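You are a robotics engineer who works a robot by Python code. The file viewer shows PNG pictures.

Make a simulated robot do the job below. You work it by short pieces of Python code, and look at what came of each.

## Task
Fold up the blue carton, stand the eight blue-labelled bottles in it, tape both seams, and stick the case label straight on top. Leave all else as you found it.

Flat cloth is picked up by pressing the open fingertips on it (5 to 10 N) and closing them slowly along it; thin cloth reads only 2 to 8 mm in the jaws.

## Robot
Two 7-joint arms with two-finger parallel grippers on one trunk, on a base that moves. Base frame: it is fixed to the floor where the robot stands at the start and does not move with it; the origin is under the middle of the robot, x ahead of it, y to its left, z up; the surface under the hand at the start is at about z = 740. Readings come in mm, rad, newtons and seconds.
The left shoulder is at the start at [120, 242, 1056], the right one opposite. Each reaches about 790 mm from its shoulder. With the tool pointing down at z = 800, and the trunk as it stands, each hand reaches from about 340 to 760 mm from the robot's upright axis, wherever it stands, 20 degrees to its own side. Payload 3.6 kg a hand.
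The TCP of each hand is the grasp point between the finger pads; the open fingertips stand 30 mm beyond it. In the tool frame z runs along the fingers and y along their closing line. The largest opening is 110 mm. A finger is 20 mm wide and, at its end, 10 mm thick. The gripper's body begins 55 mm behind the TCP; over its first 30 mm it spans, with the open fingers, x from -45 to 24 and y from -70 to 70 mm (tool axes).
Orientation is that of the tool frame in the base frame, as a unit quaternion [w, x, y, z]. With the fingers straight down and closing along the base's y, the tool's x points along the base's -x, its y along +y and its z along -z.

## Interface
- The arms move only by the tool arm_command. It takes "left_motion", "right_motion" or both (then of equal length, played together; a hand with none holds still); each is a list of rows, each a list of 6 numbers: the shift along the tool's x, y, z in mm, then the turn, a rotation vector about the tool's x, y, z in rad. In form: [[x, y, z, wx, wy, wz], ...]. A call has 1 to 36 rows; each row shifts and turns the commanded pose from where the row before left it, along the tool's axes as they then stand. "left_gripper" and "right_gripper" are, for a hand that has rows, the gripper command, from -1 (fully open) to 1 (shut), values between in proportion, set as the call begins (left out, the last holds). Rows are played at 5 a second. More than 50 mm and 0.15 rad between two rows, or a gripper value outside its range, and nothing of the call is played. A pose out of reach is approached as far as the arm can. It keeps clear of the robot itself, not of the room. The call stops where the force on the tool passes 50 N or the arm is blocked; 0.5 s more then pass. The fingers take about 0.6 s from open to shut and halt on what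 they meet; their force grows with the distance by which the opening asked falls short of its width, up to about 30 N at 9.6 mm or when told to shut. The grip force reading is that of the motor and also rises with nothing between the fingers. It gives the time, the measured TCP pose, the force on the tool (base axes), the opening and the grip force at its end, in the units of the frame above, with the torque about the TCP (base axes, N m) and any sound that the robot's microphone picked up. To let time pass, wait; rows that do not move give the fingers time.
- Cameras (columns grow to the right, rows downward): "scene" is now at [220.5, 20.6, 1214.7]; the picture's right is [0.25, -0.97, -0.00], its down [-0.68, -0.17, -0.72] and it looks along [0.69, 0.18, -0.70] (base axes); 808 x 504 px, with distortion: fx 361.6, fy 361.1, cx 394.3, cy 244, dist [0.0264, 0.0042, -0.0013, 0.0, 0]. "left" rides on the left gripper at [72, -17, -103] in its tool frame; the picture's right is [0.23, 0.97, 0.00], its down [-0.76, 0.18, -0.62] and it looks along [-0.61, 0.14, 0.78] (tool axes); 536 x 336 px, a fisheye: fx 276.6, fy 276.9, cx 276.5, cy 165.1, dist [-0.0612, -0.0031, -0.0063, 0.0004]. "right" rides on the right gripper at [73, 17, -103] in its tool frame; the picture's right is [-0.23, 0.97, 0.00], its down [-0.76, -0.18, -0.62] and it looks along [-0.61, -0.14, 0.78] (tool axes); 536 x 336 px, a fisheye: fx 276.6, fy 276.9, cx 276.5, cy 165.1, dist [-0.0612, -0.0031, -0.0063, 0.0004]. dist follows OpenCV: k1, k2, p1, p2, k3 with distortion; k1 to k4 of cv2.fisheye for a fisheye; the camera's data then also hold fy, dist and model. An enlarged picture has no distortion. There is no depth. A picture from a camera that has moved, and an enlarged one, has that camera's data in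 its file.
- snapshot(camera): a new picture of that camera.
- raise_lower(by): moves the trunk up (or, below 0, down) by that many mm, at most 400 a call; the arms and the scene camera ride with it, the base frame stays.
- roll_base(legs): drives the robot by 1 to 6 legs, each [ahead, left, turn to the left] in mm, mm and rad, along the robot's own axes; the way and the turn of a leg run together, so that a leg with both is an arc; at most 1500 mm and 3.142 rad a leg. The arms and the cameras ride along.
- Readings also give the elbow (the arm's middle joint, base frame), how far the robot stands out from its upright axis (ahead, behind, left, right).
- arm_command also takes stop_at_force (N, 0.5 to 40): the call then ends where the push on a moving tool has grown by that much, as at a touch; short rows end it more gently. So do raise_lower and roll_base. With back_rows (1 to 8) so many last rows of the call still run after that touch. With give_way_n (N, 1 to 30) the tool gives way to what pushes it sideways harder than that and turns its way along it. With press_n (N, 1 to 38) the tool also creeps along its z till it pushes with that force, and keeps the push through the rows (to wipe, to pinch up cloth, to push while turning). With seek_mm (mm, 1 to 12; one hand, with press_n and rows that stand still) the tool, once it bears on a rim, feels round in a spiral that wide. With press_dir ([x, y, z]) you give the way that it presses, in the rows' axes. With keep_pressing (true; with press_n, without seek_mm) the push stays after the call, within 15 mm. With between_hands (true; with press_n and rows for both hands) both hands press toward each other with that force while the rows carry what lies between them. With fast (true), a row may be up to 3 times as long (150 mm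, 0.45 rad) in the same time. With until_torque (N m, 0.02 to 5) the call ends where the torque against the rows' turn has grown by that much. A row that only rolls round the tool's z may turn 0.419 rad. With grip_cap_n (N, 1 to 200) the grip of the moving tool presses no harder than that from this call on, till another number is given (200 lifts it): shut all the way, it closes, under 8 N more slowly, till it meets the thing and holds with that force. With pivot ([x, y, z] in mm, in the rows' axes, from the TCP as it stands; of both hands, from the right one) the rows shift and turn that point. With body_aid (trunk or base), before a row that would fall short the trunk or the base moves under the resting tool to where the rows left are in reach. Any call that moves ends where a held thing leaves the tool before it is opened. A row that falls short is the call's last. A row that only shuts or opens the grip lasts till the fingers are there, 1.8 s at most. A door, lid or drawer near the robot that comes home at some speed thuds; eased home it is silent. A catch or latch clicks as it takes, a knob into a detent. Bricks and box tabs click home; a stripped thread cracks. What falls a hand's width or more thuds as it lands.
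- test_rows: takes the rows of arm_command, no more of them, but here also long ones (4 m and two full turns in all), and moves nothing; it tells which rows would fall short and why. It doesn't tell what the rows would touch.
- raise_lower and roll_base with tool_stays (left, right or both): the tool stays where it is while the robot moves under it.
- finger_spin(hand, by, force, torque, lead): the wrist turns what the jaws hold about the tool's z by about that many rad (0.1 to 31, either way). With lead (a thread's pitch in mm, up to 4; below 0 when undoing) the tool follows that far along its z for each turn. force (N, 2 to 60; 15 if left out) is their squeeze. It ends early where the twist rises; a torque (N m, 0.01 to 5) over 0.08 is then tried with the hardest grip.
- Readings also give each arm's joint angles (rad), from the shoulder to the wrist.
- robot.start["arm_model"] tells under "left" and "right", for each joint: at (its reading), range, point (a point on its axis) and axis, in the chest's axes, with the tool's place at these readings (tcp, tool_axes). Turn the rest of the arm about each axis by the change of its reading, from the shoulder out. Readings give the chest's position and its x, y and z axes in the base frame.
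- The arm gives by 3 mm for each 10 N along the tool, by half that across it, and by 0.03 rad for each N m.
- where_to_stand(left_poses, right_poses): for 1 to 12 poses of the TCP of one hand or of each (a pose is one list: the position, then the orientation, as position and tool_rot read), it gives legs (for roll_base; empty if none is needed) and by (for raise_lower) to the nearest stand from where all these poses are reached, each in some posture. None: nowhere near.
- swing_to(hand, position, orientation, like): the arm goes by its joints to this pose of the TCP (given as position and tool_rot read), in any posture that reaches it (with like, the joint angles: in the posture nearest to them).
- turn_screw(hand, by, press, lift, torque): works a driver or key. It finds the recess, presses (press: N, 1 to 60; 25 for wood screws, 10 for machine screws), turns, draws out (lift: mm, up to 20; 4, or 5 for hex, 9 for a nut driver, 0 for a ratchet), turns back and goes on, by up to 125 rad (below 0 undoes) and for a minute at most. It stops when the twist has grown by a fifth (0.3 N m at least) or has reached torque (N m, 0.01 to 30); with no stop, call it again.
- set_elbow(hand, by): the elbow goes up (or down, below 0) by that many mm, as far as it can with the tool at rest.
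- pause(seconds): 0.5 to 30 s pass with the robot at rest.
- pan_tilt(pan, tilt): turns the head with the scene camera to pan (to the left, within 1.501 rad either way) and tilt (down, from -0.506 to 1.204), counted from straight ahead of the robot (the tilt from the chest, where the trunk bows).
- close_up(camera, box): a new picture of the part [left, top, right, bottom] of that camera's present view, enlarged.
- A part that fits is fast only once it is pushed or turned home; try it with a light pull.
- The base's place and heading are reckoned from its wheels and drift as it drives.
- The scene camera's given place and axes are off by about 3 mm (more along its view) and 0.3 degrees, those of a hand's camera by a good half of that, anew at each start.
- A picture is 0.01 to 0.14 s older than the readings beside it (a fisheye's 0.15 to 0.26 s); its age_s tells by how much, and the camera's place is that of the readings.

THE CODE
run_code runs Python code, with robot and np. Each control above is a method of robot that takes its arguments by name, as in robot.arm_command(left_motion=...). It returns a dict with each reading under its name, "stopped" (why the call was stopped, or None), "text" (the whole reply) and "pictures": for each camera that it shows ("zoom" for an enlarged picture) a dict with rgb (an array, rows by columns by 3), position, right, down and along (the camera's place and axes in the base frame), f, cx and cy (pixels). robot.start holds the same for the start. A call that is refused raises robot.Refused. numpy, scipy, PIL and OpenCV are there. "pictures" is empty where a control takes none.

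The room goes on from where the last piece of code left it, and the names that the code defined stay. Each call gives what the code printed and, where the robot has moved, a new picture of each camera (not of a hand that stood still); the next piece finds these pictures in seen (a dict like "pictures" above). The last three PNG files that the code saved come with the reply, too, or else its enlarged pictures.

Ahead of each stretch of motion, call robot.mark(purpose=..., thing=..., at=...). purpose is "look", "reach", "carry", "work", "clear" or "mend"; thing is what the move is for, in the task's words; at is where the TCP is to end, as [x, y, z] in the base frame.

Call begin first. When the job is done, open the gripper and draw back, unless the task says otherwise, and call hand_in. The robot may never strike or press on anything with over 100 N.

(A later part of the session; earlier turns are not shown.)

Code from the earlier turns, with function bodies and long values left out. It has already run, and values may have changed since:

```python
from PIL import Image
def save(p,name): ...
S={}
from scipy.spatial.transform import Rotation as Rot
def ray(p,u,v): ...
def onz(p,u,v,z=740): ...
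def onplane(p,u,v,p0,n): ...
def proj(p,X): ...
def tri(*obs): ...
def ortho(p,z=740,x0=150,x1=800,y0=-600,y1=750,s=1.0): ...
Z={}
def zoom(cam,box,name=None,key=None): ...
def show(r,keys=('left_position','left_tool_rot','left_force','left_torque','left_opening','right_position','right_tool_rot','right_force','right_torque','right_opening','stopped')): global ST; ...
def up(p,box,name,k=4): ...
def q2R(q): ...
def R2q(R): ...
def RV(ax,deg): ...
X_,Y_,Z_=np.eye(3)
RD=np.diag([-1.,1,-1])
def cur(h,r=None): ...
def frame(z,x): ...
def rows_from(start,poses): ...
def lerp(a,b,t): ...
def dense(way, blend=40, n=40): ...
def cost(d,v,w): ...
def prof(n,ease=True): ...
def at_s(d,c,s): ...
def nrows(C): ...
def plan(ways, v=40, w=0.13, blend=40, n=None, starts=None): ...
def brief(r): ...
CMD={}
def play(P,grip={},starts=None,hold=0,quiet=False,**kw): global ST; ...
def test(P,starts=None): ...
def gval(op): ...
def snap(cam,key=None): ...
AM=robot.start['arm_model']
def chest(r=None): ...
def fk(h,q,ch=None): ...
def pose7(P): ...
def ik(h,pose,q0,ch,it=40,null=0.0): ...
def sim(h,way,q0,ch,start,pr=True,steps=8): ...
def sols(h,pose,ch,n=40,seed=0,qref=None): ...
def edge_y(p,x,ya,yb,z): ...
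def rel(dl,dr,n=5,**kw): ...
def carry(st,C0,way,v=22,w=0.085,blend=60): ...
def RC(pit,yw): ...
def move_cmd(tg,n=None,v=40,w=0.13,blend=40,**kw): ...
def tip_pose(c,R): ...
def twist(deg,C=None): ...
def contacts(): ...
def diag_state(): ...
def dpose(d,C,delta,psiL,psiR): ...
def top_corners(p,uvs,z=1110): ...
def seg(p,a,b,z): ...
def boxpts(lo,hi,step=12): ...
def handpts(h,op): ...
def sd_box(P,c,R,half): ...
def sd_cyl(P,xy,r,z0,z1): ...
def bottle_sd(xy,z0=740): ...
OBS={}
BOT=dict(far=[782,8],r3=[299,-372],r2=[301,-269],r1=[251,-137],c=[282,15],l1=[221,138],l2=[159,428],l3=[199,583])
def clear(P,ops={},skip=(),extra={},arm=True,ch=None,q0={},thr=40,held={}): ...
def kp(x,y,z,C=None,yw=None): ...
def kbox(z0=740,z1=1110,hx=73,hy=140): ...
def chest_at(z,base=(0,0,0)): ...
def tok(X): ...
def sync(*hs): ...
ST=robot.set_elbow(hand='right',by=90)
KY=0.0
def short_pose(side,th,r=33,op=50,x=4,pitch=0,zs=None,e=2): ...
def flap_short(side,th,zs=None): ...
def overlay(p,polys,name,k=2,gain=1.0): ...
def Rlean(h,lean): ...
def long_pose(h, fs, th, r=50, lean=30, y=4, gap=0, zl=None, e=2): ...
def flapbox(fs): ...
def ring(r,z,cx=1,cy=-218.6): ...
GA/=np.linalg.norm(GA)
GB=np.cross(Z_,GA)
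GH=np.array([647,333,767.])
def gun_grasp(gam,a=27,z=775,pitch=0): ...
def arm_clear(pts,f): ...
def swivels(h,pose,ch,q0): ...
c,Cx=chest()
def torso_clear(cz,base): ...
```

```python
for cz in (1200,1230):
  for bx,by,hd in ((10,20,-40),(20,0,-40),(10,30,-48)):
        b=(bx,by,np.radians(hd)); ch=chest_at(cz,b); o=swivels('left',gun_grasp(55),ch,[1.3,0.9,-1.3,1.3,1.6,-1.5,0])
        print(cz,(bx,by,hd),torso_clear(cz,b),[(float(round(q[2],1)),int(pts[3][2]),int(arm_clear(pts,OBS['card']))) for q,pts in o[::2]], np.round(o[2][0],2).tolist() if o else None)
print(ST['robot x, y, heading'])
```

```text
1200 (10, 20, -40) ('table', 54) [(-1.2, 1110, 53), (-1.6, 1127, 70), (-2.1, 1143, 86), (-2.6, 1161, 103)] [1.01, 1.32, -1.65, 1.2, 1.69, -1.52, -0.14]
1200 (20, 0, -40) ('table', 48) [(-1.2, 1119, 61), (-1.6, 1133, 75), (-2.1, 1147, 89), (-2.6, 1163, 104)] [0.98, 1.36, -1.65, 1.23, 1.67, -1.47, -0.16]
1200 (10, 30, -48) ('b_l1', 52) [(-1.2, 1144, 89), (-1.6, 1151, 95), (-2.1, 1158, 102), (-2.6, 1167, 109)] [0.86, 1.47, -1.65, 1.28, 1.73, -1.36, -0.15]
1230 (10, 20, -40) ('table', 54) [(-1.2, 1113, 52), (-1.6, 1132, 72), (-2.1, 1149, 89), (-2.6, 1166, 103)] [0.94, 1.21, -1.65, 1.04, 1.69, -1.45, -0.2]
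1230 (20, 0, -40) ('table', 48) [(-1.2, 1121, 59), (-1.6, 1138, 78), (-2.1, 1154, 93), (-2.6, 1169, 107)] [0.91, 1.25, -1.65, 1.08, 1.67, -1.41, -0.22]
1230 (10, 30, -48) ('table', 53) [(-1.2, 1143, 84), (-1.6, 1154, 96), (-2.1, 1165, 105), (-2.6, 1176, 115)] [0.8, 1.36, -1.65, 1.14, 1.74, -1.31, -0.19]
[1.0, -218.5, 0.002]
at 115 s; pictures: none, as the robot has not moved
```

```python
def leg_to(x,y,hd_deg):
    bx,by,bh=ST['robot x, y, heading']; dt=np.radians(hd_deg)-bh
    d=RV(Z_,np.degrees(-bh-dt/2))@np.array([x-bx,y-by,0]); k=np.sinc(dt/2/np.pi)
    return [float(d[0]/k),float(d[1]/k),float(dt)]
GG=gun_grasp(55)
robot.mark(purpose='reach', thing='tape gun', at=GG[0].tolist())
ST=robot.roll_base(legs=[leg_to(10,20,-42)]); brief(ST); print(ST['robot x, y, heading'])
sync()
pre=(GG[0]+[0,-40,290],GG[1])
P=plan({'left':[(np.array([560,120,1230.]),lerp(cur('left'),pre,0.6)[1]),pre]},blend=80)
clear(P,ops={'left':50}); test(P);
```

```text
left [445.2, -146.6, 1257.1] z [-0.003, -0.003, -1.0] x [0.65, 0.76, -0.0] F [-0.3, 0.2, 0.4] T [-0.01, 0.0, 0.01] op 6.1 gf 0.1 elb [500.3, 123.7, 1358.6]
right [212.7, -392.0, 1339.0] z [-0.002, -0.001, -1.0] x [-0.66, -0.76, 0.0] F [-0.9, -0.2, -0.7] T [-0.01, 0.02, 0.06] op 5.8 gf 0.1 elb [-49.2, -471.5, 1441.5]
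stopped: None []
[6.3, 20.0, -0.713]
left q end [1.2, 1.44, -1.48, 1.46, 1.96, -2.18, 0.15] ik err 0.1 rows 16
every row is in reach
at 118 s; pictures: scene, right, left
```

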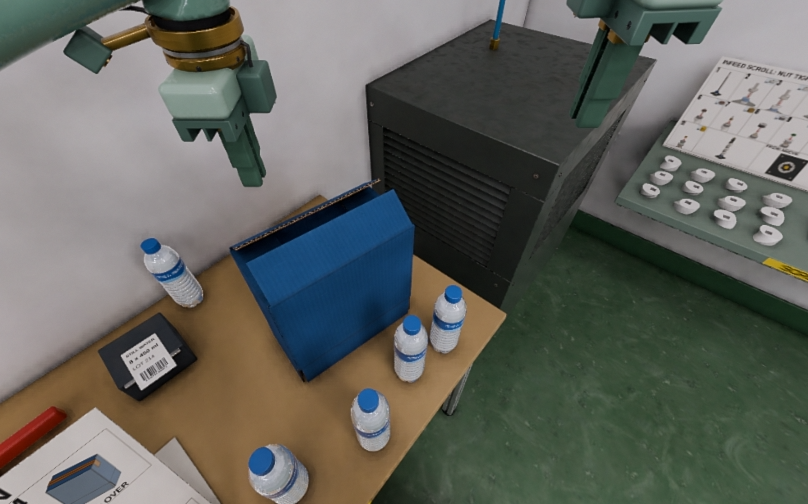

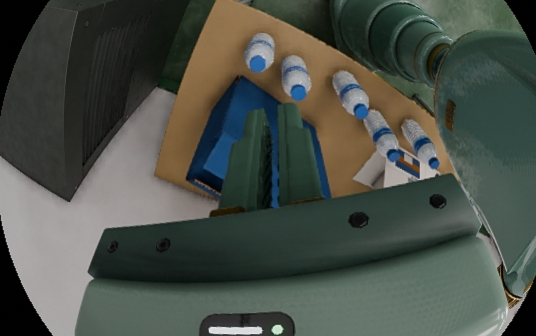

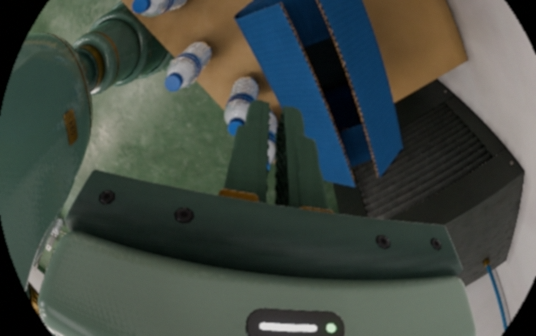

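```python
sc=snap('scene')
for k,uv in dict(far=(150,245),r3=(453.5,293),r2=(412,323.5),r1=(368,398),c=(262,460)).items(): print(k,onz(sc,*uv,946),BOT[k])
play(P,grip={'left':gval(56)},quiet=True)
ST=robot.raise_lower(by=-120); brief(ST); print(ST['chest position'],ST['left_joint angles'])
ST=robot.pan_tilt(pan=1.1,tilt=0.8)
S['lw3']=snap('left')
```

```text
far [767.9   7.1 946. ] [782, 8]
r3 [ 295.9 -365.4  946. ] [299, -372]
r2 [ 299.5 -267.5  946. ] [301, -269]
r1 [ 252.3 -136.8  946. ] [251, -137]
c [281.7  15.6 946. ] [282, 15]
left [640.6, 320.2, 948.5] z [-0.111, 0.565, -0.818] x [-0.17, 0.8, 0.58] F [0.8, -0.4, 0.8] T [-0.03, 0.02, 0.0] op 55.6 gf 0.1 elb [444.1, 375.1, 1203.5]
right [211.7, -390.1, 1220.6] z [-0.001, -0.003, -1.0] x [-0.66, -0.76, 0.0] F [0.3, 0.1, 0.8] T [-0.01, -0.03, -0.01] op 5.8 gf 0.0 elb [-59.1, -475.0, 1354.9]
stopped: None []
[39.7, -5.1, 1219.8] [1.15, 1.534, -1.375, 1.571, 1.953, -2.157, 0.169]
at 126 s; pictures: scene, right, left
```

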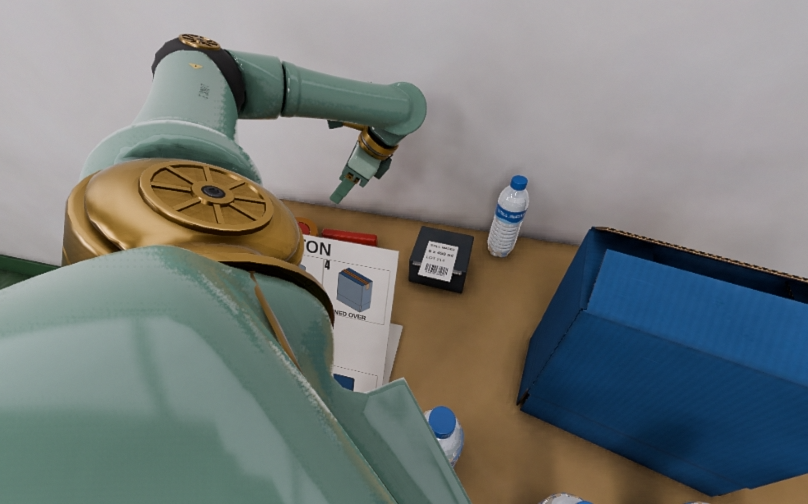

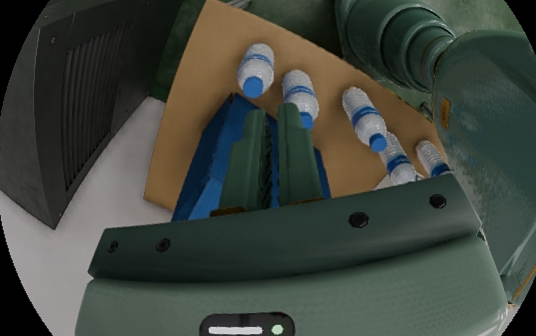

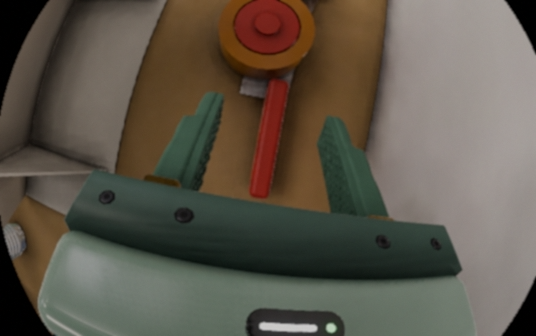

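```python
p=zoom('left',[190,0,350,205],'a.png','gunL2')
Image.fromarray(ortho(p,z=782,x0=580,x1=710,y0=240,y1=460,s=5)).save('b.png')
p=zoom('left',[220,0,330,70],'c.png','gunL3')
```

```text
at 126 s; pictures: a.png, b.png, c.png
```

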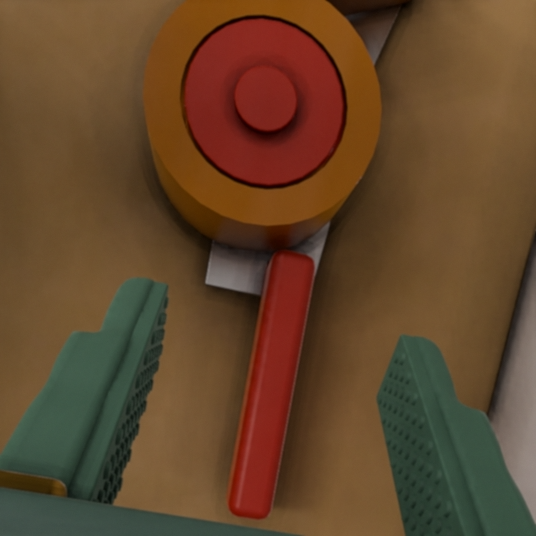

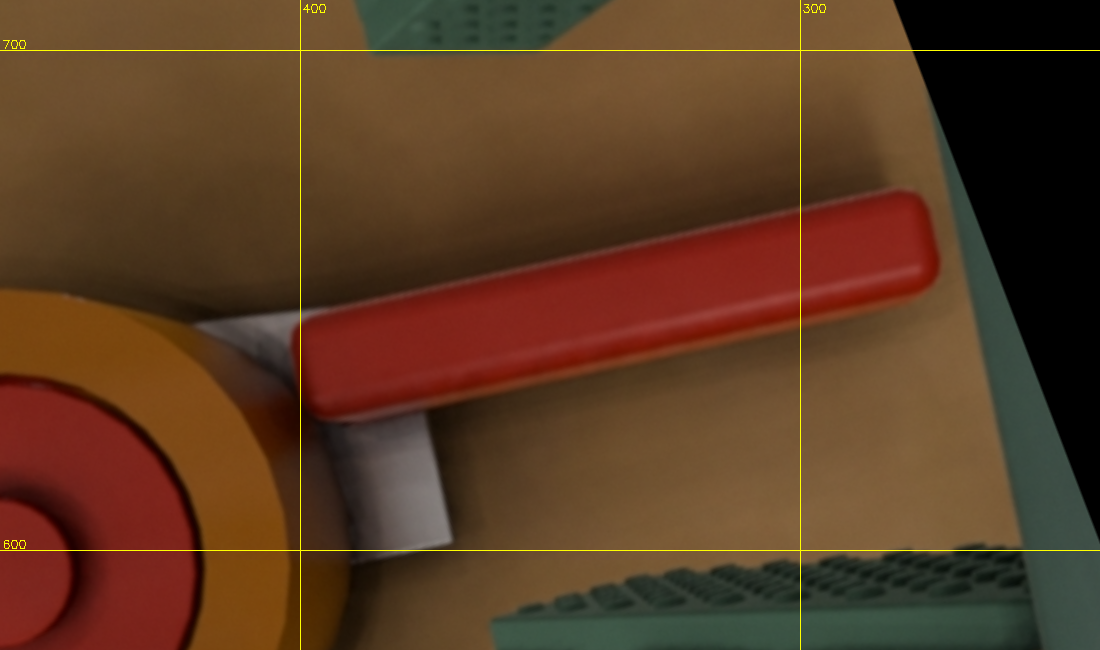

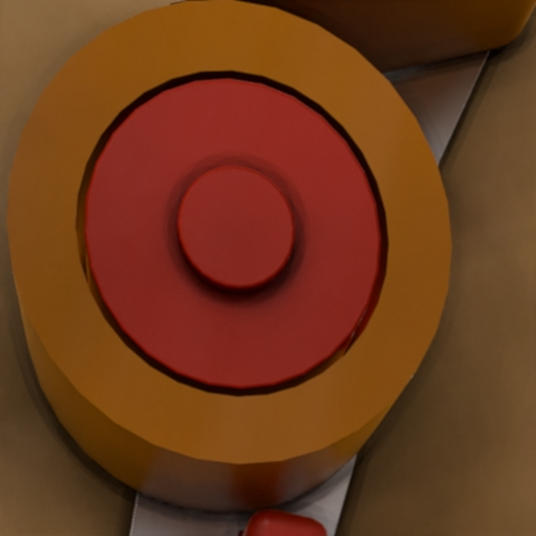

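```python
print('hub',tri((Z['gunL'],308,301),(Z['gunL2'],266,98),(Z['gunS'],280,253)))
GH=np.array([649.3,335.8,767.]); GG=gun_grasp(55)
sync()
P=plan({'left':[(GG[0]-75*GG[1][:,2],GG[1]),(GG[0]-25*GG[1][:,2],GG[1])]},v=30)
clear({'left':P['left']+[GG]},ops={'left':56},thr=90); r=test({'left':P['left']+[GG]})
if 'every row' in r['text']:
    play(P); print(GG[0]-25*GG[1][:,2])
    zoom('left',[150,0,400,215],'a.png')
```

```text
hub (array([596.5, 451.8, 799.9]), [2.2, 0.7, 2.0])
left q end [0.86, 1.25, -1.5, 1.08, 1.67, -1.5, -0.2] ik err 0.0 rows 8
   ('left', 'fing', 'table') (4.7, 7)
   ('left', 'body', 'table') (54.2, 7)
   ('left', 'fore', 'card') (56.8, 7)
   ('left', 'upper', 'card') (64.5, 7)
   ('left', 'body', 'wall') (65.3, 4)
   ('left', 'wrist', 'wall') (78.8, 4)
   ('left', 'body', 'disp') (82.1, 6)
   ('left', 'wrist', 'disp') (82.1, 7)
   ('left', 'fing', 'wall') (88.7, 4)
every row is in reach
left [647.6, 347.1, 796.0] z [-0.121, 0.557, -0.821] x [-0.17, 0.8, 0.57] F [-0.3, 0.8, 0.0] T [-0.02, 0.03, 0.04] op 55.6 gf 0.0 elb [467.1, 332.8, 1136.8]
right [212.0, -391.5, 1220.2] z [-0.002, -0.001, -1.0] x [-0.66, -0.76, 0.0] F [0.0, -0.2, 0.3] T [0.0, 0.01, -0.02] op 5.8 gf 0.1 elb [-59.1, -475.0, 1354.9]
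stopped: None ["left joints allow a turn about the tool's z of: [2.793, -3.142]"]
[646.7 348.2 795.5]
at 127 s; pictures: scene, left, a.png
```

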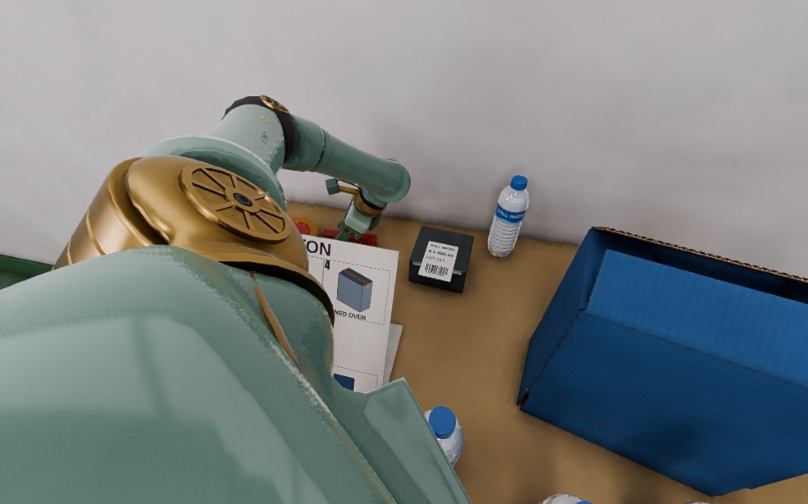

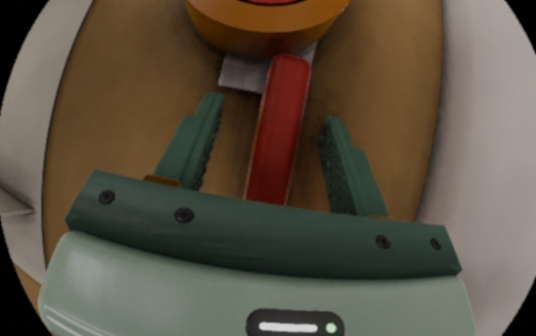

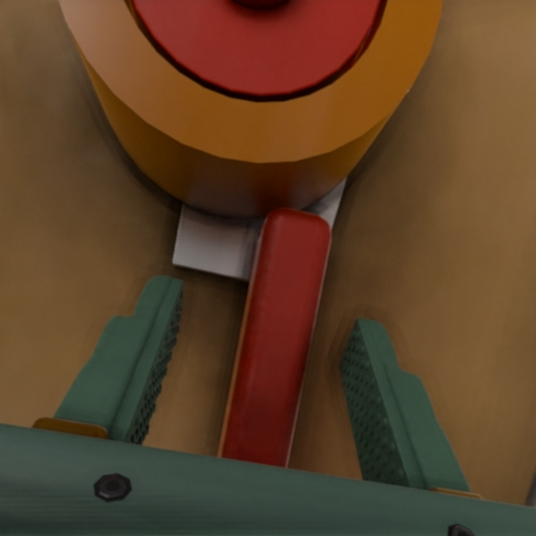

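```python
sync('left')
move_cmd({'left':[(GG[0]+[0,0,0.5],GG[1])]},n=4,stop_at_force=5,quiet=True); print(ST['stopped'])
sync('left'); move_cmd({'left':[CMD['left']]},n=3,grip={'left':1})
GPICK=cur('left'); S['g0']=snap('left')
robot.mark(purpose='carry', thing='tape gun', at=[480,-420,1200])
move_cmd({'left':[(CMD['left'][0]+[0,0,40],CMD['left'][1])]},n=4,hold=3)
S['g1']=snap('left'); Image.fromarray(np.hstack([S['g0']['rgb'],S['g1']['rgb']])).save('a.png')
```

```text
None
left [644.1, 364.2, 776.6] z [-0.117, 0.559, -0.821] x [-0.17, 0.8, 0.57] F [-0.7, 0.7, 1.9] T [0.05, -0.02, -0.02] op 21.9 gf 29.7 elb [463.7, 329.9, 1124.0]
right [211.8, -391.5, 1220.2] z [-0.002, -0.001, -1.0] x [-0.66, -0.76, 0.0] F [-0.2, 0.6, 0.0] T [-0.07, 0.0, -0.03] op 5.8 gf 0.0 elb [-55.0, -478.3, 1353.4]
stopped: None ["left joints allow a turn about the tool's z of: [2.793, -3.142]"]
left [644.2, 364.5, 815.2] z [-0.116, 0.56, -0.82] x [-0.17, 0.8, 0.57] F [0.0, 0.2, -4.7] T [-0.34, -0.16, 0.01] op 21.9 gf 29.8 elb [458.1, 351.4, 1153.4]
right [212.4, -391.1, 1220.3] z [-0.002, -0.001, -1.0] x [-0.66, -0.76, 0.0] F [-0.5, 0.1, 0.9] T [-0.03, 0.0, -0.02] op 5.8 gf 0.0 elb [-58.7, -477.1, 1353.4]
stopped: None ["left joints allow a turn about the tool's z of: [2.793, -3.142]"]
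at 132 s; pictures: scene, left, a.png
```

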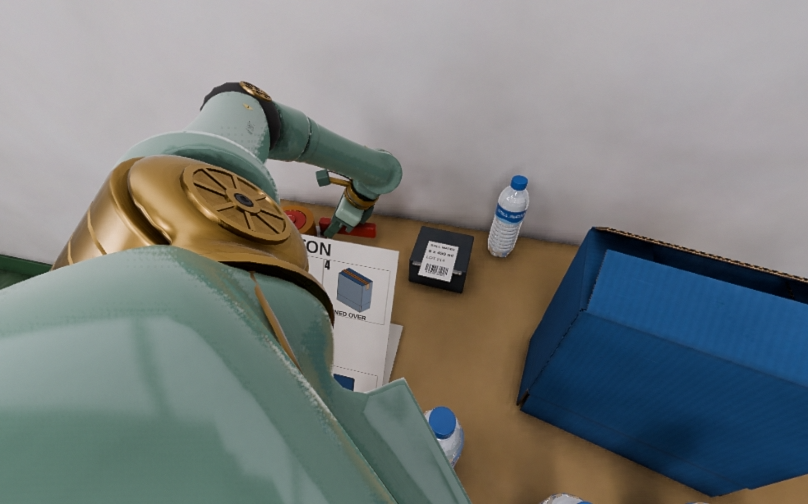

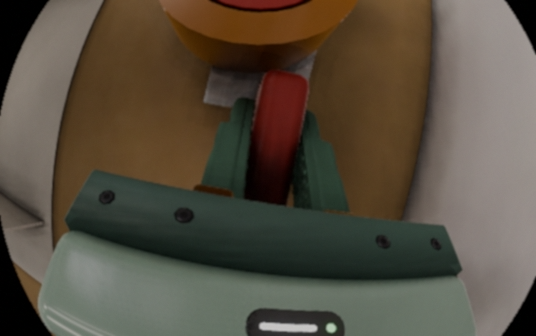

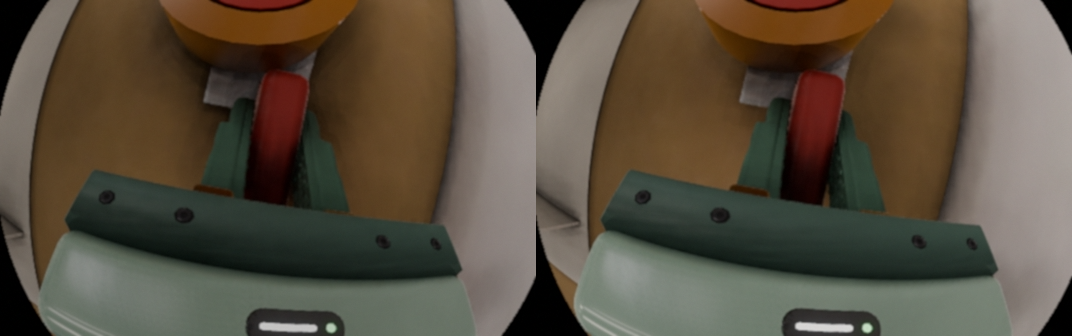

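```python
Rp=GPICK[1]; pp=GPICK[0]
GABC=Rp.T@np.stack([GA,GB,Z_],1)      # gun axes in tool frame
ROLLER=Rp.T@(np.array([632.5,567,769.])-pp)
print('roller in gun axes',GABC.T@ROLLER)
def gunpts():
    P=[]; th=np.linspace(0,2*np.pi,24,endpoint=False)
    for c_ in np.linspace(-25,25,5):
        P+=[[11.5*np.cos(t),11.5*np.sin(t),c_] for t in th[::2]]+[[-106+53.5*np.cos(t),59+53.5*np.sin(t),c_*1.1] for t in th]+[[-10.5,24.6,c_]]
    P=np.vstack([P,boxpts([-295,23,-15],[-168,45,15]),boxpts([-186,15,-29],[-20,45,-26],20)])
    return ROLLER+P@GABC.T
GUN=gunpts()
def gun_pose(y,z,lam,x=0):
    l=np.radians(lam); a=np.array([0,-np.sin(l),-np.cos(l)]); b=np.array([0,-np.cos(l),np.sin(l)])
    R=RV(Z_,KY)@np.stack([a,b,-X_],1)@GABC.T
    return (kp(x,y,z)-R@ROLLER,R)
def hold_pose(x,y,z,yw,tilt=58):
    R=RV(Z_,KY+yw)@RV(Y_,-tilt)@RD
    return (kp(x,y,z)-R@np.array([10,0,30.]),R)   # the tips' lower edge is at (x,y,z)
for n,uv in (('nL',(80,335)),('nR',(694,358)),('fR',(653,122))): print(n,onz(Z['t9'],*uv,1039))
KC=np.array([485.,-234.]); KY=-2.3; ZT=1040.5
def armarm(ptsL,ptsR,cloudL,cloudR):
    from scipy.spatial import cKDTree
    def caps(pts):
        t=np.linspace(0,1,12); return np.vstack([pts[1]+np.outer(t,pts[3]-pts[1]),pts[3]+np.outer(t,pts[5]-pts[3])]), np.r_[np.full(12,56),np.interp(t,[0,.25,.8,1],[54,43,36,45])]
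    a,ra=caps(ptsL); b,rb=caps(ptsR)
    d1=(np.linalg.norm(a[:,None]-b[None],axis=2)-ra[:,None]-rb[None]).min()
    d2=(cKDTree(cloudR).query(a)[0]-ra).min(); d3=(cKDTree(cloudL).query(b)[0]-rb).min(); d4=cKDTree(cloudL).query(cloudR)[0].min()
    return [int(v) for v in (d1,d2,d3,d4)]
def cloud(h,pose,op,held=None):
    v=np.vstack(list(handpts(h,op).values())+([held] if held is not None else [])); return pose[0]+v@pose[1].T
def simtape(base,cz,seq):
    ch=chest_at(cz,base); qL=[1.6,0.6,-1.6,1.7,1.3,-1.6,1.9]; qR=[1.2,0.7,-1.3,1.9,0.7,-1.6,1.9]
    for g,hp in seq:
        qL,e1,r1,pL=ik('left',g,qL,ch,it=100); qR,e2,r2,pR=ik('right',hp,qR,ch,it=100)
        cl=cloud('left',g,22,GUN); cr=cloud('right',hp,110)
        env=min((f(np.vstack([cl,cr])).min(),k) for k,f in OBS.items())
        print('L',np.round(qL,1).tolist(),'R',np.round(qR,1).tolist(),'err %.0f %.0f'%(e1+300*r1,e2+300*r2),armarm(pL,pR,cl,cr),'%.0f %s'%env,'elb',pL[3].round(),pR[3].round())
H1=hold_pose(0,70,ZT,32); H2=hold_pose(-52,20,ZT,0)
seq=[(gun_pose(-152,985,-20),H1),(gun_pose(-148,1048,-10),H1),(gun_pose(-60,1052,0),H1),(gun_pose(-60,1052,0),H2),(gun_pose(20,1052,10),H2),(gun_pose(100,1052,35),H2),(gun_pose(148,1048,55),H2),(gun_pose(152,975,62),H2),(gun_pose(152,975,35),H2)]
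for base,cz in (((0,-220,0),1380),((0,-300,0),1380)): print(base,cz); simtape(base,cz,seq)
```

```text
roller in gun axes [200.9 -30.2  -7.6]
nL [ 417.7  -96.6 1039. ]
nR [ 405.7 -369.3 1039. ]
fR [ 550.8 -374.8 1039. ]
(0, -220, 0) 1380
L [1.2, -0.4, -1.6, 0.8, 1.2, -2.5, 2.3] R [1.0, 0.3, -1.6, 1.8, 0.3, -1.2, 1.7] err 384 0 [-12, -21, -50, 129] 102 b_r2 elb [ 278. -127. 1252.] [ 290. -536. 1216.]
L [1.5, -0.4, -1.6, 1.1, 1.4, -2.2, 2.3] R [1.0, 0.3, -1.6, 1.8, 0.3, -1.2, 1.7] err 204 0 [62, 45, -15, 102] 102 b_r2 elb [ 298. -127. 1301.] [ 290. -536. 1216.]
L [2.3, -0.4, -2.2, 1.7, 1.5, -1.2, 2.5] R [1.0, 0.3, -1.6, 1.8, 0.3, -1.2, 1.7] err 0 0 [98, 95, 16, 23] 102 b_r2 elb [ 261. -108. 1552.] [ 290. -536. 1216.]
L [2.3, -0.4, -2.2, 1.7, 1.5, -1.2, 2.5] R [0.7, 0.2, -1.4, 1.9, 0.4, -2.1, 2.1] err 0 0 [137, 138, 84, 17] 93 b_r1 elb [ 261. -108. 1552.] [ 225. -491. 1133.]
L [2.5, -0.2, -2.5, 2.1, 1.0, -0.9, 3.0] R [0.7, 0.2, -1.4, 1.9, 0.4, -2.1, 2.1] err 0 0 [119, 112, 66, 37] 93 b_r1 elb [ 240.  -48. 1604.] [ 225. -491. 1133.]
L [2.2, 0.8, -2.6, 2.3, 0.3, -0.8, 2.9] R [0.7, 0.2, -1.4, 1.9, 0.4, -2.1, 2.1] err 0 0 [199, 195, 130, 17] 93 b_r1 elb [ 232.  234. 1496.] [ 225. -491. 1133.]
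L [1.6, 1.3, -2.0, 2.1, -0.4, -0.2, 3.0] R [0.7, 0.2, -1.4, 1.9, 0.4, -2.1, 2.1] err 0 0 [279, 260, 197, 55] 93 b_r1 elb [ 128.  320. 1366.] [ 225. -491. 1133.]
L [0.2, 1.1, -0.6, 1.8, -0.9, 0.1, 3.0] R [0.7, 0.2, -1.4, 1.9, 0.4, -2.1, 2.1] err 0 0 [279, 260, 218, 80] 42 card elb [  84.  293. 1231.] [ 225. -491. 1133.]
L [2.0, 1.0, -2.6, 2.2, -0.1, -0.7, 3.0] R [0.7, 0.2, -1.4, 1.9, 0.4, -2.1, 2.1] err 0 0 [213, 196, 158, 37] 93 b_r1 elb [ 219.  269. 1430.] [ 225. -491. 1133.]
(0, -300, 0) 1380
L [1.4, -0.4, -1.8, 1.1, 1.2, -2.2, 2.2] R [1.1, 0.1, -1.7, 1.6, 0.4, -1.2, 1.7] err 86 0 [-36, -3, -52, 129] 102 b_r2 elb [ 286. -207. 1268.] [ 302. -537. 1219.]
L [2.0, -0.4, -2.0, 1.4, 1.6, -1.6, 2.3] R [1.1, 0.1, -1.7, 1.6, 0.4, -1.2, 1.7] err 0 0 [39, 153, -21, 102] 102 b_r2 elb [ 293. -202. 1480.] [ 302. -537. 1219.]
L [2.6, -0.4, -2.5, 2.0, 1.3, -0.8, 2.8] R [1.1, 0.1, -1.7, 1.6, 0.4, -1.2, 1.7] err 0 0 [97, 95, 12, 23] 102 b_r2 elb [ 211. -194. 1600.] [ 302. -537. 1219.]
L [2.6, -0.4, -2.5, 2.0, 1.3, -0.8, 2.8] R [0.7, -0.1, -1.5, 1.6, 0.4, -2.1, 2.2] err 0 0 [133, 138, 79, 17] 93 b_r1 elb [ 211. -194. 1600.] [ 234. -493. 1143.]
L [2.5, 0.1, -2.6, 2.2, 0.8, -1.0, 2.9] R [0.7, -0.1, -1.5, 1.6, 0.4, -2.1, 2.2] err 0 0 [119, 112, 66, 37] 93 b_r1 elb [ 256.  -30. 1598.] [ 234. -493. 1143.]
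L [2.3, 1.2, -2.6, 2.2, 0.3, -0.6, 2.5] R [0.7, -0.1, -1.5, 1.6, 0.4, -2.1, 2.2] err 0 0 [199, 195, 130, 17] 93 b_r1 elb [ 159.  221. 1447.] [ 234. -493. 1143.]
L [0.5, 1.5, -0.8, 1.9, -0.7, 0.1, 3.0] R [0.7, -0.1, -1.5, 1.6, 0.4, -2.1, 2.2] err 0 0 [238, 222, 197, 55] 93 b_r1 elb [  77.  249. 1337.] [ 234. -493. 1143.]
L [-0.0, 0.7, 0.1, 1.6, -1.6, 0.8, 3.0] R [0.7, -0.1, -1.5, 1.6, 0.4, -2.1, 2.2] err 0 0 [231, 212, 218, 80] 42 card elb [  50.  154. 1149.] [ 234. -493. 1143.]
L [0.1, 0.3, 0.3, 2.1, -2.8, 1.5, 3.0] R [0.7, -0.1, -1.5, 1.6, 0.4, -2.1, 2.2] err 0 0 [179, 158, 158, 37] 93 b_r1 elb [  93.   44. 1089.] [ 234. -493. 1143.]
at 132 s; pictures: none, as the robot has not moved
```

```python
_M={h:dict(P=np.array(AM[h]['point'],float),A=np.array([np.array(a)/np.linalg.norm(a) for a in AM[h]['axis']]),q=np.array(AM[h]['at']),t=np.array(AM[h]['tcp'],float),R=np.array(AM[h]['tool_axes'],float).T,rg=np.array(AM[h]['range'])) for h in AM}
for h in _M:
    _M[h]['K']=np.array([[[0,-a[2],a[1]],[a[2],0,-a[0]],[-a[1],a[0],0]] for a in _M[h]['A']]); _M[h]['K2']=_M[h]['K']@_M[h]['K']
def fk(h,q,ch=None):
    m=_M[h]; c,C=ch or chest(); d=np.asarray(q)-m['q']
    Rs=np.eye(3)+np.sin(d)[:,None,None]*m['K']+(1-np.cos(d))[:,None,None]*m['K2']
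    R=C; t=c; pts=np.empty((7,3)); axs=np.empty((7,3))
    for i in range(7):
        pts[i]=R@m['P'][i]+t; axs[i]=R@m['A'][i]; R=R@Rs[i]; t=pts[i]-R@m['P'][i]
    return R@m['t']+t, R@m['R'], pts, axs
def rverr(A):
    v=np.array([A[2,1]-A[1,2],A[0,2]-A[2,0],A[1,0]-A[0,1]])/2; s=np.linalg.norm(v); a=np.arctan2(s,(np.trace(A)-1)/2)
    return v*(a/s) if s>1e-9 else v
def ik(h,pose,q0,ch,it=40,fix=None):
    q=np.array(q0,float); rg=_M[h]['rg']
    for _ in range(it):
        p,R,pts,ax=fk(h,q,ch); e=np.concatenate([(pose[0]-p)/300,rverr(pose[1]@R.T)])
        if e@e<4e-7: break
        J=np.vstack([np.cross(ax,p-pts).T/300,ax.T])
        Wt=np.clip(np.minimum(q-rg[:,0],rg[:,1]-q)/0.35,0.03,1)
        if fix is not None: Wt=np.ones(7); Wt[fix]=0
        Jw=J*Wt; dq=Wt*(Jw.T@np.linalg.solve(Jw@Jw.T+1e-4*np.eye(6),e))
        q=np.clip(q+dq*min(1,0.3/max(np.abs(dq).max(),1e-9)),rg[:,0],rg[:,1])
    return q,np.linalg.norm(e[:3])*300,np.linalg.norm(e[3:]),pts
def track(h,poses,q0,ch):
    Q=[];PT=[];E=0; q=q0
    for P_ in poses:
        q,e,r_,pts=ik(h,P_,q,ch,it=30); Q.append(q); PT.append(pts); E=max(E,e+300*r_)
    Q=np.array(Q); rg=_M[h]['rg']
    return Q,PT,E,np.minimum(Q-rg[:,0],rg[:,1]-Q).min(),np.abs(np.diff(Q,axis=0)).max() if len(Q)>1 else 0
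def stroke(l0=-3,l1=52,D=55):
    k=[(-152,ZT-D,l0),(-152,ZT-25,l0),(-152,ZT,l0),(-140,ZT+11.5,l0),(-100,ZT+11.5,0)]+[(y,ZT+11.5,l) for y,l in zip(np.linspace(-70,140,9),np.linspace(0,l1-4,9))]+[(152,ZT,l1),(152,ZT-30,l1),(152,ZT-62,l1),(152,ZT-62,l1-10),(152,ZT-62,l1-22)]
    return [gun_pose(*v) for v in k]
import itertools,time
t0=time.time(); res=[]
SK=stroke()
for by,hd,cz,bx in itertools.product((-260,-330),(-15,0,15),(1300,1400,1500),(-80,0)):
    b=(bx,by,np.radians(hd)); ch=chest_at(cz,b)
    for q3 in (-1.0,-1.6,-2.2):
      for w in ((1.3,-1.6,2.0),(-2.4,1.6,-2.0)):
        q,e,r_,_=ik('left',SK[0],[1.7,0.1,q3,1.4,*w],ch,it=60,fix=2)
        if e+300*r_>2: continue
        Q,PT,E,mg,dq=track('left',SK,q,ch)
        res.append((E>2,-round(mg,2),round(dq,2),(bx,by,hd,cz),q3,np.round(Q[0],1).tolist(),np.round(Q[-3],1).tolist()))
res.sort(key=lambda r:r[:3]); print(time.time()-t0,len(res))
for r in res[:25]: print(r)
```

```text
3.7522952556610107 74
(np.False_, np.float64(-0.39), np.float64(0.41), (-80, -330, -15, 1500), -1.0, [0.7, 0.1, -1.0, 1.5, 0.2, -1.7, 1.7], [0.0, 1.2, -0.6, 1.3, 0.2, 0.5, 1.6])
(np.False_, np.float64(-0.33), np.float64(0.49), (0, -330, 0, 1500), -1.6, [1.0, -0.1, -1.6, 1.5, 0.6, -1.9, 2.1], [0.2, 1.1, -0.7, 1.4, -0.3, 0.4, 2.1])
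(np.False_, np.float64(-0.33), np.float64(0.69), (-80, -330, 0, 1300), -1.6, [1.6, -0.1, -1.6, 1.5, 1.2, -1.8, 2.1], [1.0, 1.3, -1.1, 1.6, 2.3, -0.4, 0.2])
(np.False_, np.float64(-0.28), np.float64(0.58), (-80, -330, -15, 1400), -1.0, [0.9, 0.1, -1.0, 1.6, 0.5, -2.1, 1.8], [-0.3, 0.9, 0.3, 1.6, 2.0, -0.7, 0.2])
(np.False_, np.float64(-0.27), np.float64(0.46), (-80, -330, 0, 1500), -1.6, [1.1, -0.1, -1.6, 1.2, 0.6, -1.5, 1.9], [1.0, 1.0, -1.7, 1.1, 0.5, 0.6, 1.6])
(np.False_, np.float64(-0.25), np.float64(0.39), (-80, -260, -15, 1400), -1.0, [0.9, -0.1, -1.0, 1.4, 0.4, -2.0, 1.8], [-0.2, 0.8, 0.3, 1.8, 1.6, -0.7, 0.5])
(np.False_, np.float64(-0.24), np.float64(0.21), (-80, -260, -15, 1300), -1.0, [1.2, -0.1, -1.0, 1.5, 0.8, -2.3, 1.9], [0.2, 0.3, 0.7, 2.0, 1.5, -1.7, 0.9])
(np.False_, np.float64(-0.24), np.float64(0.44), (-80, -260, -15, 1500), -1.0, [0.8, -0.1, -1.0, 1.2, 0.1, -1.6, 1.7], [0.0, 1.1, -0.6, 1.5, 0.6, 0.3, 1.3])
(np.False_, np.float64(-0.24), np.float64(0.49), (-80, -260, -15, 1300), -1.6, [1.6, 0.0, -1.6, 1.5, 1.3, -2.0, 2.3], [1.6, 1.7, -1.9, 2.0, 1.0, -0.0, 1.5])
(np.False_, np.float64(-0.16), np.float64(0.42), (0, -260, -15, 1500), -1.0, [0.6, -0.2, -1.0, 1.4, 0.0, -1.8, 1.7], [-0.5, 1.0, -0.1, 1.7, 0.4, 0.2, 1.4])
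(np.False_, np.float64(-0.15), np.float64(0.33), (-80, -330, 0, 1400), -2.2, [1.8, -0.2, -2.2, 1.4, 1.2, -1.3, 2.3], [1.2, 1.2, -1.7, 1.4, 0.3, 0.3, 1.9])
(np.False_, np.float64(-0.15), np.float64(0.6), (-80, -330, 0, 1500), -1.0, [0.7, -0.2, -1.0, 1.2, 0.0, -1.4, 1.5], [0.4, 0.6, -0.1, 1.1, 2.0, -0.8, -0.2])
(np.False_, np.float64(-0.15), np.float64(1.04), (-80, -330, -15, 1300), -1.6, [1.7, 0.3, -1.6, 1.8, 1.3, -2.1, 2.4], [1.9, 1.8, -2.1, 1.8, 2.7, -0.3, -0.2])
(np.False_, np.float64(-0.14), np.float64(0.26), (-80, -330, 0, 1400), -1.0, [0.9, -0.2, -1.0, 1.4, 0.3, -1.8, 1.5], [0.3, 0.5, 0.2, 1.4, 1.6, -1.2, 0.3])
(np.False_, np.float64(-0.14), np.float64(0.57), (0, -330, 0, 1500), -1.0, [0.5, -0.2, -1.0, 1.5, -0.1, -1.6, 1.5], [0.0, 0.6, 0.0, 1.4, 2.0, -0.8, -0.1])
(np.False_, np.float64(-0.13), np.float64(0.18), (-80, -330, 0, 1300), -1.0, [1.1, -0.2, -1.0, 1.5, 0.7, -2.1, 1.7], [0.5, 0.3, 0.5, 1.6, 1.5, -1.7, 0.7])
(np.False_, np.float64(-0.13), np.float64(0.22), (-80, -330, -15, 1300), -1.0, [1.1, 0.1, -1.0, 1.8, 1.0, -2.4, 2.0], [0.2, 0.4, 0.8, 1.8, 1.7, -1.7, 0.8])
(np.False_, np.float64(-0.12), np.float64(0.44), (0, -330, -15, 1500), -1.0, [0.5, 0.0, -1.0, 1.7, 0.1, -1.9, 1.7], [-0.6, 1.2, -0.1, 1.6, 0.4, 0.5, 1.4])
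(np.False_, np.float64(-0.11), np.float64(0.41), (0, -260, 0, 1400), -1.6, [1.3, -0.3, -1.6, 1.3, 0.9, -2.0, 2.2], [0.4, 1.3, -0.9, 1.9, 0.3, -0.0, 1.9])
(np.False_, np.float64(-0.11), np.float64(0.45), (0, -260, 0, 1300), -1.6, [1.7, -0.3, -1.6, 1.4, 1.3, -2.1, 2.3], [0.8, 1.5, -1.0, 2.1, 0.9, -0.2, 1.6])
(np.False_, np.float64(-0.09), np.float64(0.22), (0, -330, 0, 1400), -1.0, [0.6, -0.2, -1.0, 1.6, 0.2, -2.0, 1.5], [0.2, 0.2, 0.6, 1.7, 1.6, -1.7, 0.5])
(np.False_, np.float64(-0.09), np.float64(0.39), (0, -260, 0, 1500), -1.6, [1.0, -0.3, -1.6, 1.1, 0.5, -1.8, 2.1], [0.2, 1.0, -0.7, 1.6, -0.3, 0.1, 2.2])
(np.False_, np.float64(-0.09), np.float64(0.43), (-80, -330, -15, 1300), -2.2, [2.2, 0.1, -2.2, 1.8, 1.5, -1.5, 2.5], [2.5, 2.0, -2.5, 1.8, 2.1, -0.6, 0.4])
(np.False_, np.float64(-0.08), np.float64(0.39), (-80, -260, 0, 1300), -1.6, [1.6, -0.3, -1.6, 1.1, 1.2, -1.8, 2.0], [1.0, 1.2, -1.2, 1.8, 1.5, -0.3, 1.0])
(np.False_, np.float64(-0.08), np.float64(0.49), (-80, -260, -15, 1300), -2.2, [2.1, -0.1, -2.2, 1.5, 1.6, -1.5, 2.4], [2.3, 1.8, -2.5, 2.0, 1.5, -0.2, 1.0])
at 132 s; pictures: none, as the robot has not moved
```

```python
from scipy.spatial import cKDTree
_HC={('left',22):np.vstack(list(handpts('left',22).values())+[GUN])[::2],('right',110):np.vstack(list(handpts('right',110).values()))[::2]}
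def evalcfg(bx,by,hd,cz,q3L,q3R,yc,yw,tilt,l0,verbose=False,side=0):
    ch=chest_at(cz,(bx,by,np.radians(hd)))
    SK=stroke(l0)[:5]
    qL,e,r_,_=ik('left',SK[0],[1.3,0.0,q3L,1.4,0.9,-1.7,2.0],ch,it=40,fix=2)
    if e+300*r_>2: return -200-e
    Q,PT,E,mg,dq=track('left',SK,qL,ch)
    H=hold_pose(0,yc,ZT,yw,tilt)
    qR,e,r_,pR=ik('right',H,[0.9,0.2,q3R,1.8,0.3,-1.2,1.7],ch,it=40,fix=2)
    if e+300*r_>2 or E>2: return -200-e-E
    rg=_M['right']['rg']; mR=np.minimum(qR-rg[:,0],rg[:,1]-qR).min()
    cr=H[0]+_HC[('right',110)]@H[1].T
    cl=[armarm(PT[i],pR,SK[i][0]+_HC[('left',22)]@SK[i][1].T,cr) for i in (0,2,4)]
    bot=min(arm_clear(pR,OBS[k]) for k in ('b_r1','b_r2','b_r3','b_c'))
    if verbose: print(np.round(Q[0],2).tolist(),np.round(qR,2).tolist(),cl,'bot %.0f margins %.2f %.2f'%(bot,mg,mR),PT[0][3],pR[3])
    return min(np.min(cl),bot,mg*400,mR*400)
rng=np.random.default_rng(1)
lo=np.array([-120,-380,-25,1250,-2.4,-2.2,20,-35,55,-8]); hi=np.array([20,-200,20,1520,-0.8,-0.5,85,45,78,0])
t0=time.time(); pop=[]
while time.time()-t0<20:
    x=rng.uniform(lo,hi)
    if abs(x[7])<25: x[7]=np.sign(x[7])*25+x[7]*0.4
    pop.append((evalcfg(*x),x))
pop.sort(key=lambda v:-v[0]); print(len(pop))
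best=pop[:5]
for k in range(5):
    s,x=best[k]; t0=time.time()
    while time.time()-t0<5:
        y=np.clip(x+rng.normal(size=10)*(hi-lo)*0.06*(rng.random(10)<0.5),lo,hi)
        if abs(y[7])<28: continue
        v=evalcfg(*y)
        if v>s: s,x=v,y
    best[k]=(s,x); print(round(s),np.round(x,2).tolist()); evalcfg(*x,verbose=True)
```

```text
1779
71 [-0.74, -285.03, -11.38, 1318.21, -1.85, -1.33, 85.0, 28.43, 69.94, -8.0]
[1.83, -0.12, -1.85, 1.62, 1.58, -2.07, 2.57] [0.74, -0.12, -1.33, 1.55, 0.01, -1.13, 1.31] [[121, 126, 73, 135], [163, 162, 112, 123], [172, 163, 105, 71]] bot 119 margins 0.28 0.28 [ 369.  -180.4 1369.7] [ 198.4 -504.2 1083.7]
74 [20.0, -264.44, -10.8, 1273.4, -1.9, -1.13, 85.0, 28.53, 60.09, -1.04]
[2.13, -0.13, -1.9, 1.75, 1.7, -1.88, 2.67] [0.68, -0.17, -1.13, 1.77, 0.34, -1.53, 1.09] [[112, 102, 78, 93], [151, 141, 116, 123], [147, 138, 96, 74]] bot 77 margins 0.28 0.23 [ 372.6 -153.6 1403.7] [ 215.  -466.4 1028.2]
72 [-56.03, -260.28, -8.44, 1255.2, -1.72, -1.17, 85.0, 28.18, 66.16, -5.64]
[1.91, -0.17, -1.72, 1.39, 1.52, -1.94, 2.27] [0.92, -0.09, -1.17, 1.61, 0.33, -1.29, 1.19] [[87, 77, 81, 120], [121, 112, 121, 124], [139, 130, 105, 72]] bot 102 margins 0.23 0.31 [ 311.6 -152.1 1322.6] [ 200.  -488.2 1051.8]
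71 [7.3, -339.04, 3.71, 1354.61, -1.88, -1.17, 85.0, 28.34, 75.22, -5.94]
[1.74, -0.21, -1.88, 1.63, 1.33, -1.86, 2.43] [0.51, -0.09, -1.17, 1.48, -0.41, -1.07, 1.42] [[116, 146, 75, 135], [144, 188, 117, 121], [185, 181, 116, 71]] bot 112 margins 0.19 0.31 [ 329.3 -167.6 1382.9] [ 203.1 -513.5 1084.3]
72 [-89.38, -318.68, -0.92, 1341.11, -1.73, -1.01, 85.0, 29.78, 61.09, -8.0]
[1.6, -0.2, -1.73, 1.23, 1.15, -1.71, 2.02] [0.79, -0.22, -1.01, 1.17, 0.15, -1.0, 1.0] [[84, 79, 78, 115], [119, 111, 101, 125], [127, 117, 82, 72]] bot 161 margins 0.20 0.19 [ 248.2 -173.4 1331.1] [ 158.1 -473.3 1130.9]
at 132 s; pictures: none, as the robot has not moved
```

```python
def rob(x,y,z):
    bx,by,bh=ST['robot x, y, heading']; return np.array([bx,by,0])+RV(Z_,np.degrees(bh))@np.array([x,y,z],float)
def robR(R): return RV(Z_,np.degrees(ST['robot x, y, heading'][2]))@R
move_cmd({'left':[(CMD['left'][0]+[-5,-10,200],CMD['left'][1])]},v=35,quiet=True)
ST=robot.raise_lower(by=95); sync(); brief(ST)
carryP=(rob(420,290,1350),robR(RV(Y_,-55)@RD))
P=plan({'left':[(np.array([590,230,1270.]),lerp(cur('left'),carryP,0.45)[1]),carryP]},v=32,w=0.11,blend=80)
clear(P,held={'left':GUN},thr=120,extra={'carton':kbox(z1=1090)}); test(P);
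```

```text
left [640.2, 352.4, 1109.4] z [-0.117, 0.559, -0.821] x [-0.17, 0.8, 0.57] F [0.7, 0.3, -4.0] T [-0.32, -0.15, 0.04] op 21.9 gf 30.0 elb [418.5, 400.4, 1314.9]
right [214.1, -390.9, 1313.2] z [-0.003, 0.001, -1.0] x [-0.66, -0.76, 0.0] F [-0.8, 1.0, -0.2] T [-0.05, 0.0, 0.01] op 5.8 gf 0.1 elb [-62.8, -458.9, 1455.0]
stopped: None []
left q end [0.01, 2.12, 0.48, 2.4, 1.63, -1.13, 1.6] ik err 0.2 rows 18
   ('left', 'body', 'wall') (76.4, 0)
   ('left', 'held', 'carton') (77.1, 17)
   ('left', 'wrist', 'wall') (91.2, 0)
   ('left', 'held', 'wall') (115.2, 0)
   ('left', 'fing', 'wall') (116.8, 0)
every row is in reach
at 135 s; pictures: scene, right, left
```

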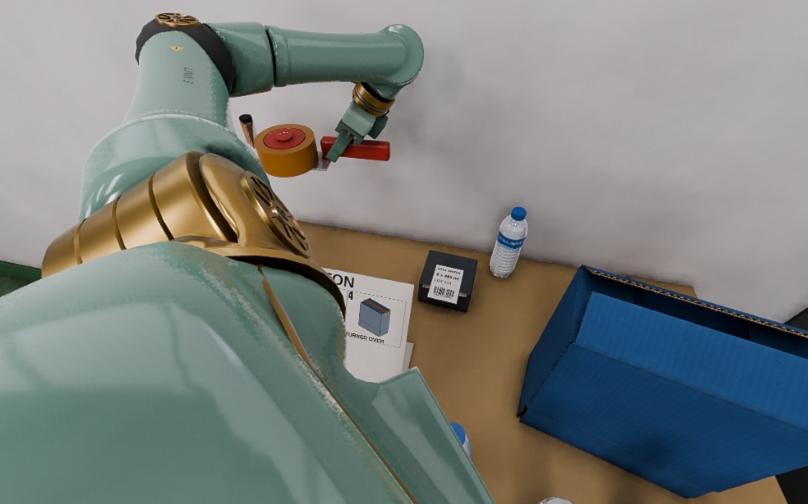

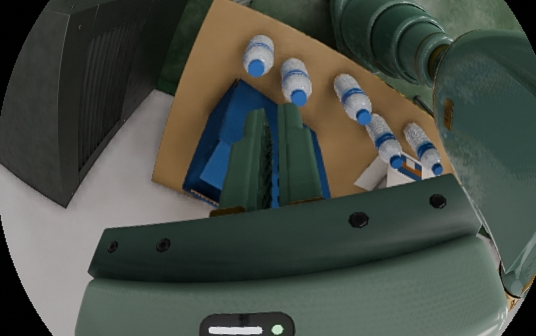

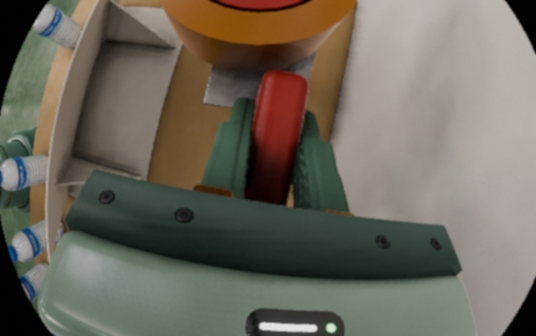

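```python
print(ST['left_joint angles'],ST['right_joint angles'],ST['chest position'])
BT=(0,-285,np.radians(-10)); chT=chest_at(1315,BT)
def toT(P_):
    bx,by,bh=ST['robot x, y, heading']; R=RV(Z_,np.degrees(BT[2]-bh)); return (np.array([BT[0],BT[1],0])+R@(P_[0]-[bx,by,0]),R@P_[1])
for loc,mid in (((520,170,1370),(610,120,1230)),((540,200,1370),(630,150,1200))):
    carryP=(rob(*loc),robR(RV(Y_,-55)@RD))
    P=plan({'left':[(np.array(mid,float),lerp(cur('left'),carryP,0.5)[1]),carryP]},v=32,w=0.11,blend=80)
    Q,PT,E,mg,dq=track('left',P['left'],ST['left_joint angles'],chest()); print(np.round(Q[::3],2).tolist(),Q[-1].round(2).tolist(),E,mg,dq)
    clear(P,held={'left':GUN},thr=100,extra={'carton':kbox(z1=1090)},arm=False)
    P2=plan({'left':[gun_pose(-170,1150,-5),gun_pose(-170,985,-5)]},starts={'left':toT(carryP)})
    Q,PT,E,mg,dq=track('left',P2['left']+stroke(-5),Q[-1],chT); n=len(P2['left']); print('  start',np.round(Q[n],2).tolist(),PT[n][3],'end',Q[-3].round(2).tolist(),E,mg,dq)
```

```text
[0.452, 1.6, -0.565, 1.545, 2.107, -2.379, 0.18] [2.225, 0.665, -1.749, 1.719, 2.777, -2.101, 0.194] [25.1, 11.1, 1310.4]
[[0.47, 1.6, -0.54, 1.57, 2.15, -2.41, 0.23], [0.55, 1.59, -0.42, 1.72, 2.32, -2.43, 0.51], [0.71, 1.46, -0.32, 1.85, 2.42, -2.49, 0.85], [0.96, 1.29, -0.38, 1.97, 2.4, -2.51, 1.17], [1.18, 1.09, -0.5, 2.06, 2.29, -2.5, 1.46], [1.34, 0.86, -0.62, 2.09, 2.1, -2.51, 1.7], [1.43, 0.6, -0.71, 2.04, 1.83, -2.52, 1.87]] [1.45, 0.48, -0.73, 2.0, 1.68, -2.52, 1.89] 0.021706156870085667 0.34162621696133444 0.11743427446749943
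   ('left', 'held', 'carton') (38.8, 17)
   ('left', 'body', 'wall') (75.7, 0)
   ('left', 'wrist', 'wall') (90.5, 0)
  start [1.4, -0.07, -1.43, 1.67, 1.36, -2.51, 2.5] [ 370.9 -156.  1247.3] end [-0.38, 0.82, 0.56, 2.11, 1.63, -0.85, 0.79] 0.14635287184521834 0.023451887643996194 0.5219003176261452
[[0.47, 1.6, -0.54, 1.56, 2.14, -2.4, 0.22], [0.55, 1.6, -0.45, 1.69, 2.25, -2.3, 0.41], [0.64, 1.55, -0.36, 1.83, 2.23, -2.16, 0.6], [0.83, 1.36, -0.33, 1.95, 2.19, -2.23, 0.94], [1.1, 1.14, -0.46, 2.03, 2.12, -2.32, 1.27], [1.28, 0.91, -0.59, 2.05, 1.97, -2.35, 1.52], [1.4, 0.66, -0.68, 1.99, 1.72, -2.36, 1.67]] [1.43, 0.55, -0.7, 1.94, 1.58, -2.35, 1.7] 0.014359204402546458 0.4622142357553707 0.1203177315220666
   ('left', 'held', 'carton') (41.7, 17)
   ('left', 'body', 'wall') (74.6, 0)
   ('left', 'wrist', 'wall') (89.5, 0)
  start [1.43, -0.06, -1.46, 1.67, 1.38, -2.48, 2.51] [ 373.  -155.3 1255.9] end [1.63, 1.8, -2.0, 2.11, 0.23, 0.02, 2.1] 0.1863685399695437 0.023447948902338922 0.6476424489548479
at 135 s; pictures: none, as the robot has not moved
```

```python
carryP=(rob(535,200,1385),robR(RV(Y_,-55)@RD))
P=plan({'left':[(np.array([630,150,1215.]),lerp(cur('left'),carryP,0.5)[1]),carryP]},v=32,w=0.11,blend=80)
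r=test(P)
if 'every row' in r['text']:
    play(P); print(ST['left_joint angles'])
    if np.linalg.norm(cur('left')[0]-carryP[0])<10:
        ST=robot.roll_base(legs=[leg_to(0,-285,-10)]); brief(ST); print(ST['robot x, y, heading'])
        ST=robot.pan_tilt(pan=0.25,tilt=0.7)
```

```text
every row is in reach
left [543.2, -179.4, 1384.1] z [0.619, -0.528, -0.582] x [-0.44, 0.39, -0.81] F [1.1, 0.4, -4.2] T [0.06, -0.03, -0.01] op 21.9 gf 30.0 elb [500.9, 110.6, 1294.4]
right [212.2, -391.9, 1314.7] z [-0.002, -0.001, -1.0] x [-0.66, -0.76, 0.0] F [-0.3, -0.3, 0.3] T [0.03, 0.01, 0.0] op 5.8 gf 0.2 elb [-62.8, -458.9, 1455.0]
stopped: None ["left joints allow a turn about the tool's z of: [4.712, -1.222]"]
[1.485, 0.557, -0.721, 1.922, 1.655, -2.388, 1.726]
left [568.1, -182.7, 1383.8] z [0.803, -0.138, -0.579] x [-0.57, 0.11, -0.81] F [0.6, -0.1, -2.9] T [0.1, 0.02, -0.03] op 21.9 gf 29.9 elb [384.7, 48.8, 1290.6]
right [392.6, -533.8, 1314.8] z [-0.002, -0.001, -1.0] x [-0.18, -0.98, 0.0] F [0.1, -0.6, -0.4] T [-0.02, 0.04, 0.03] op 5.8 gf 0.1 elb [186.6, -737.0, 1452.6]
stopped: None []
[2.7, -283.7, -0.179]
at 144 s; pictures: scene, right, left
```

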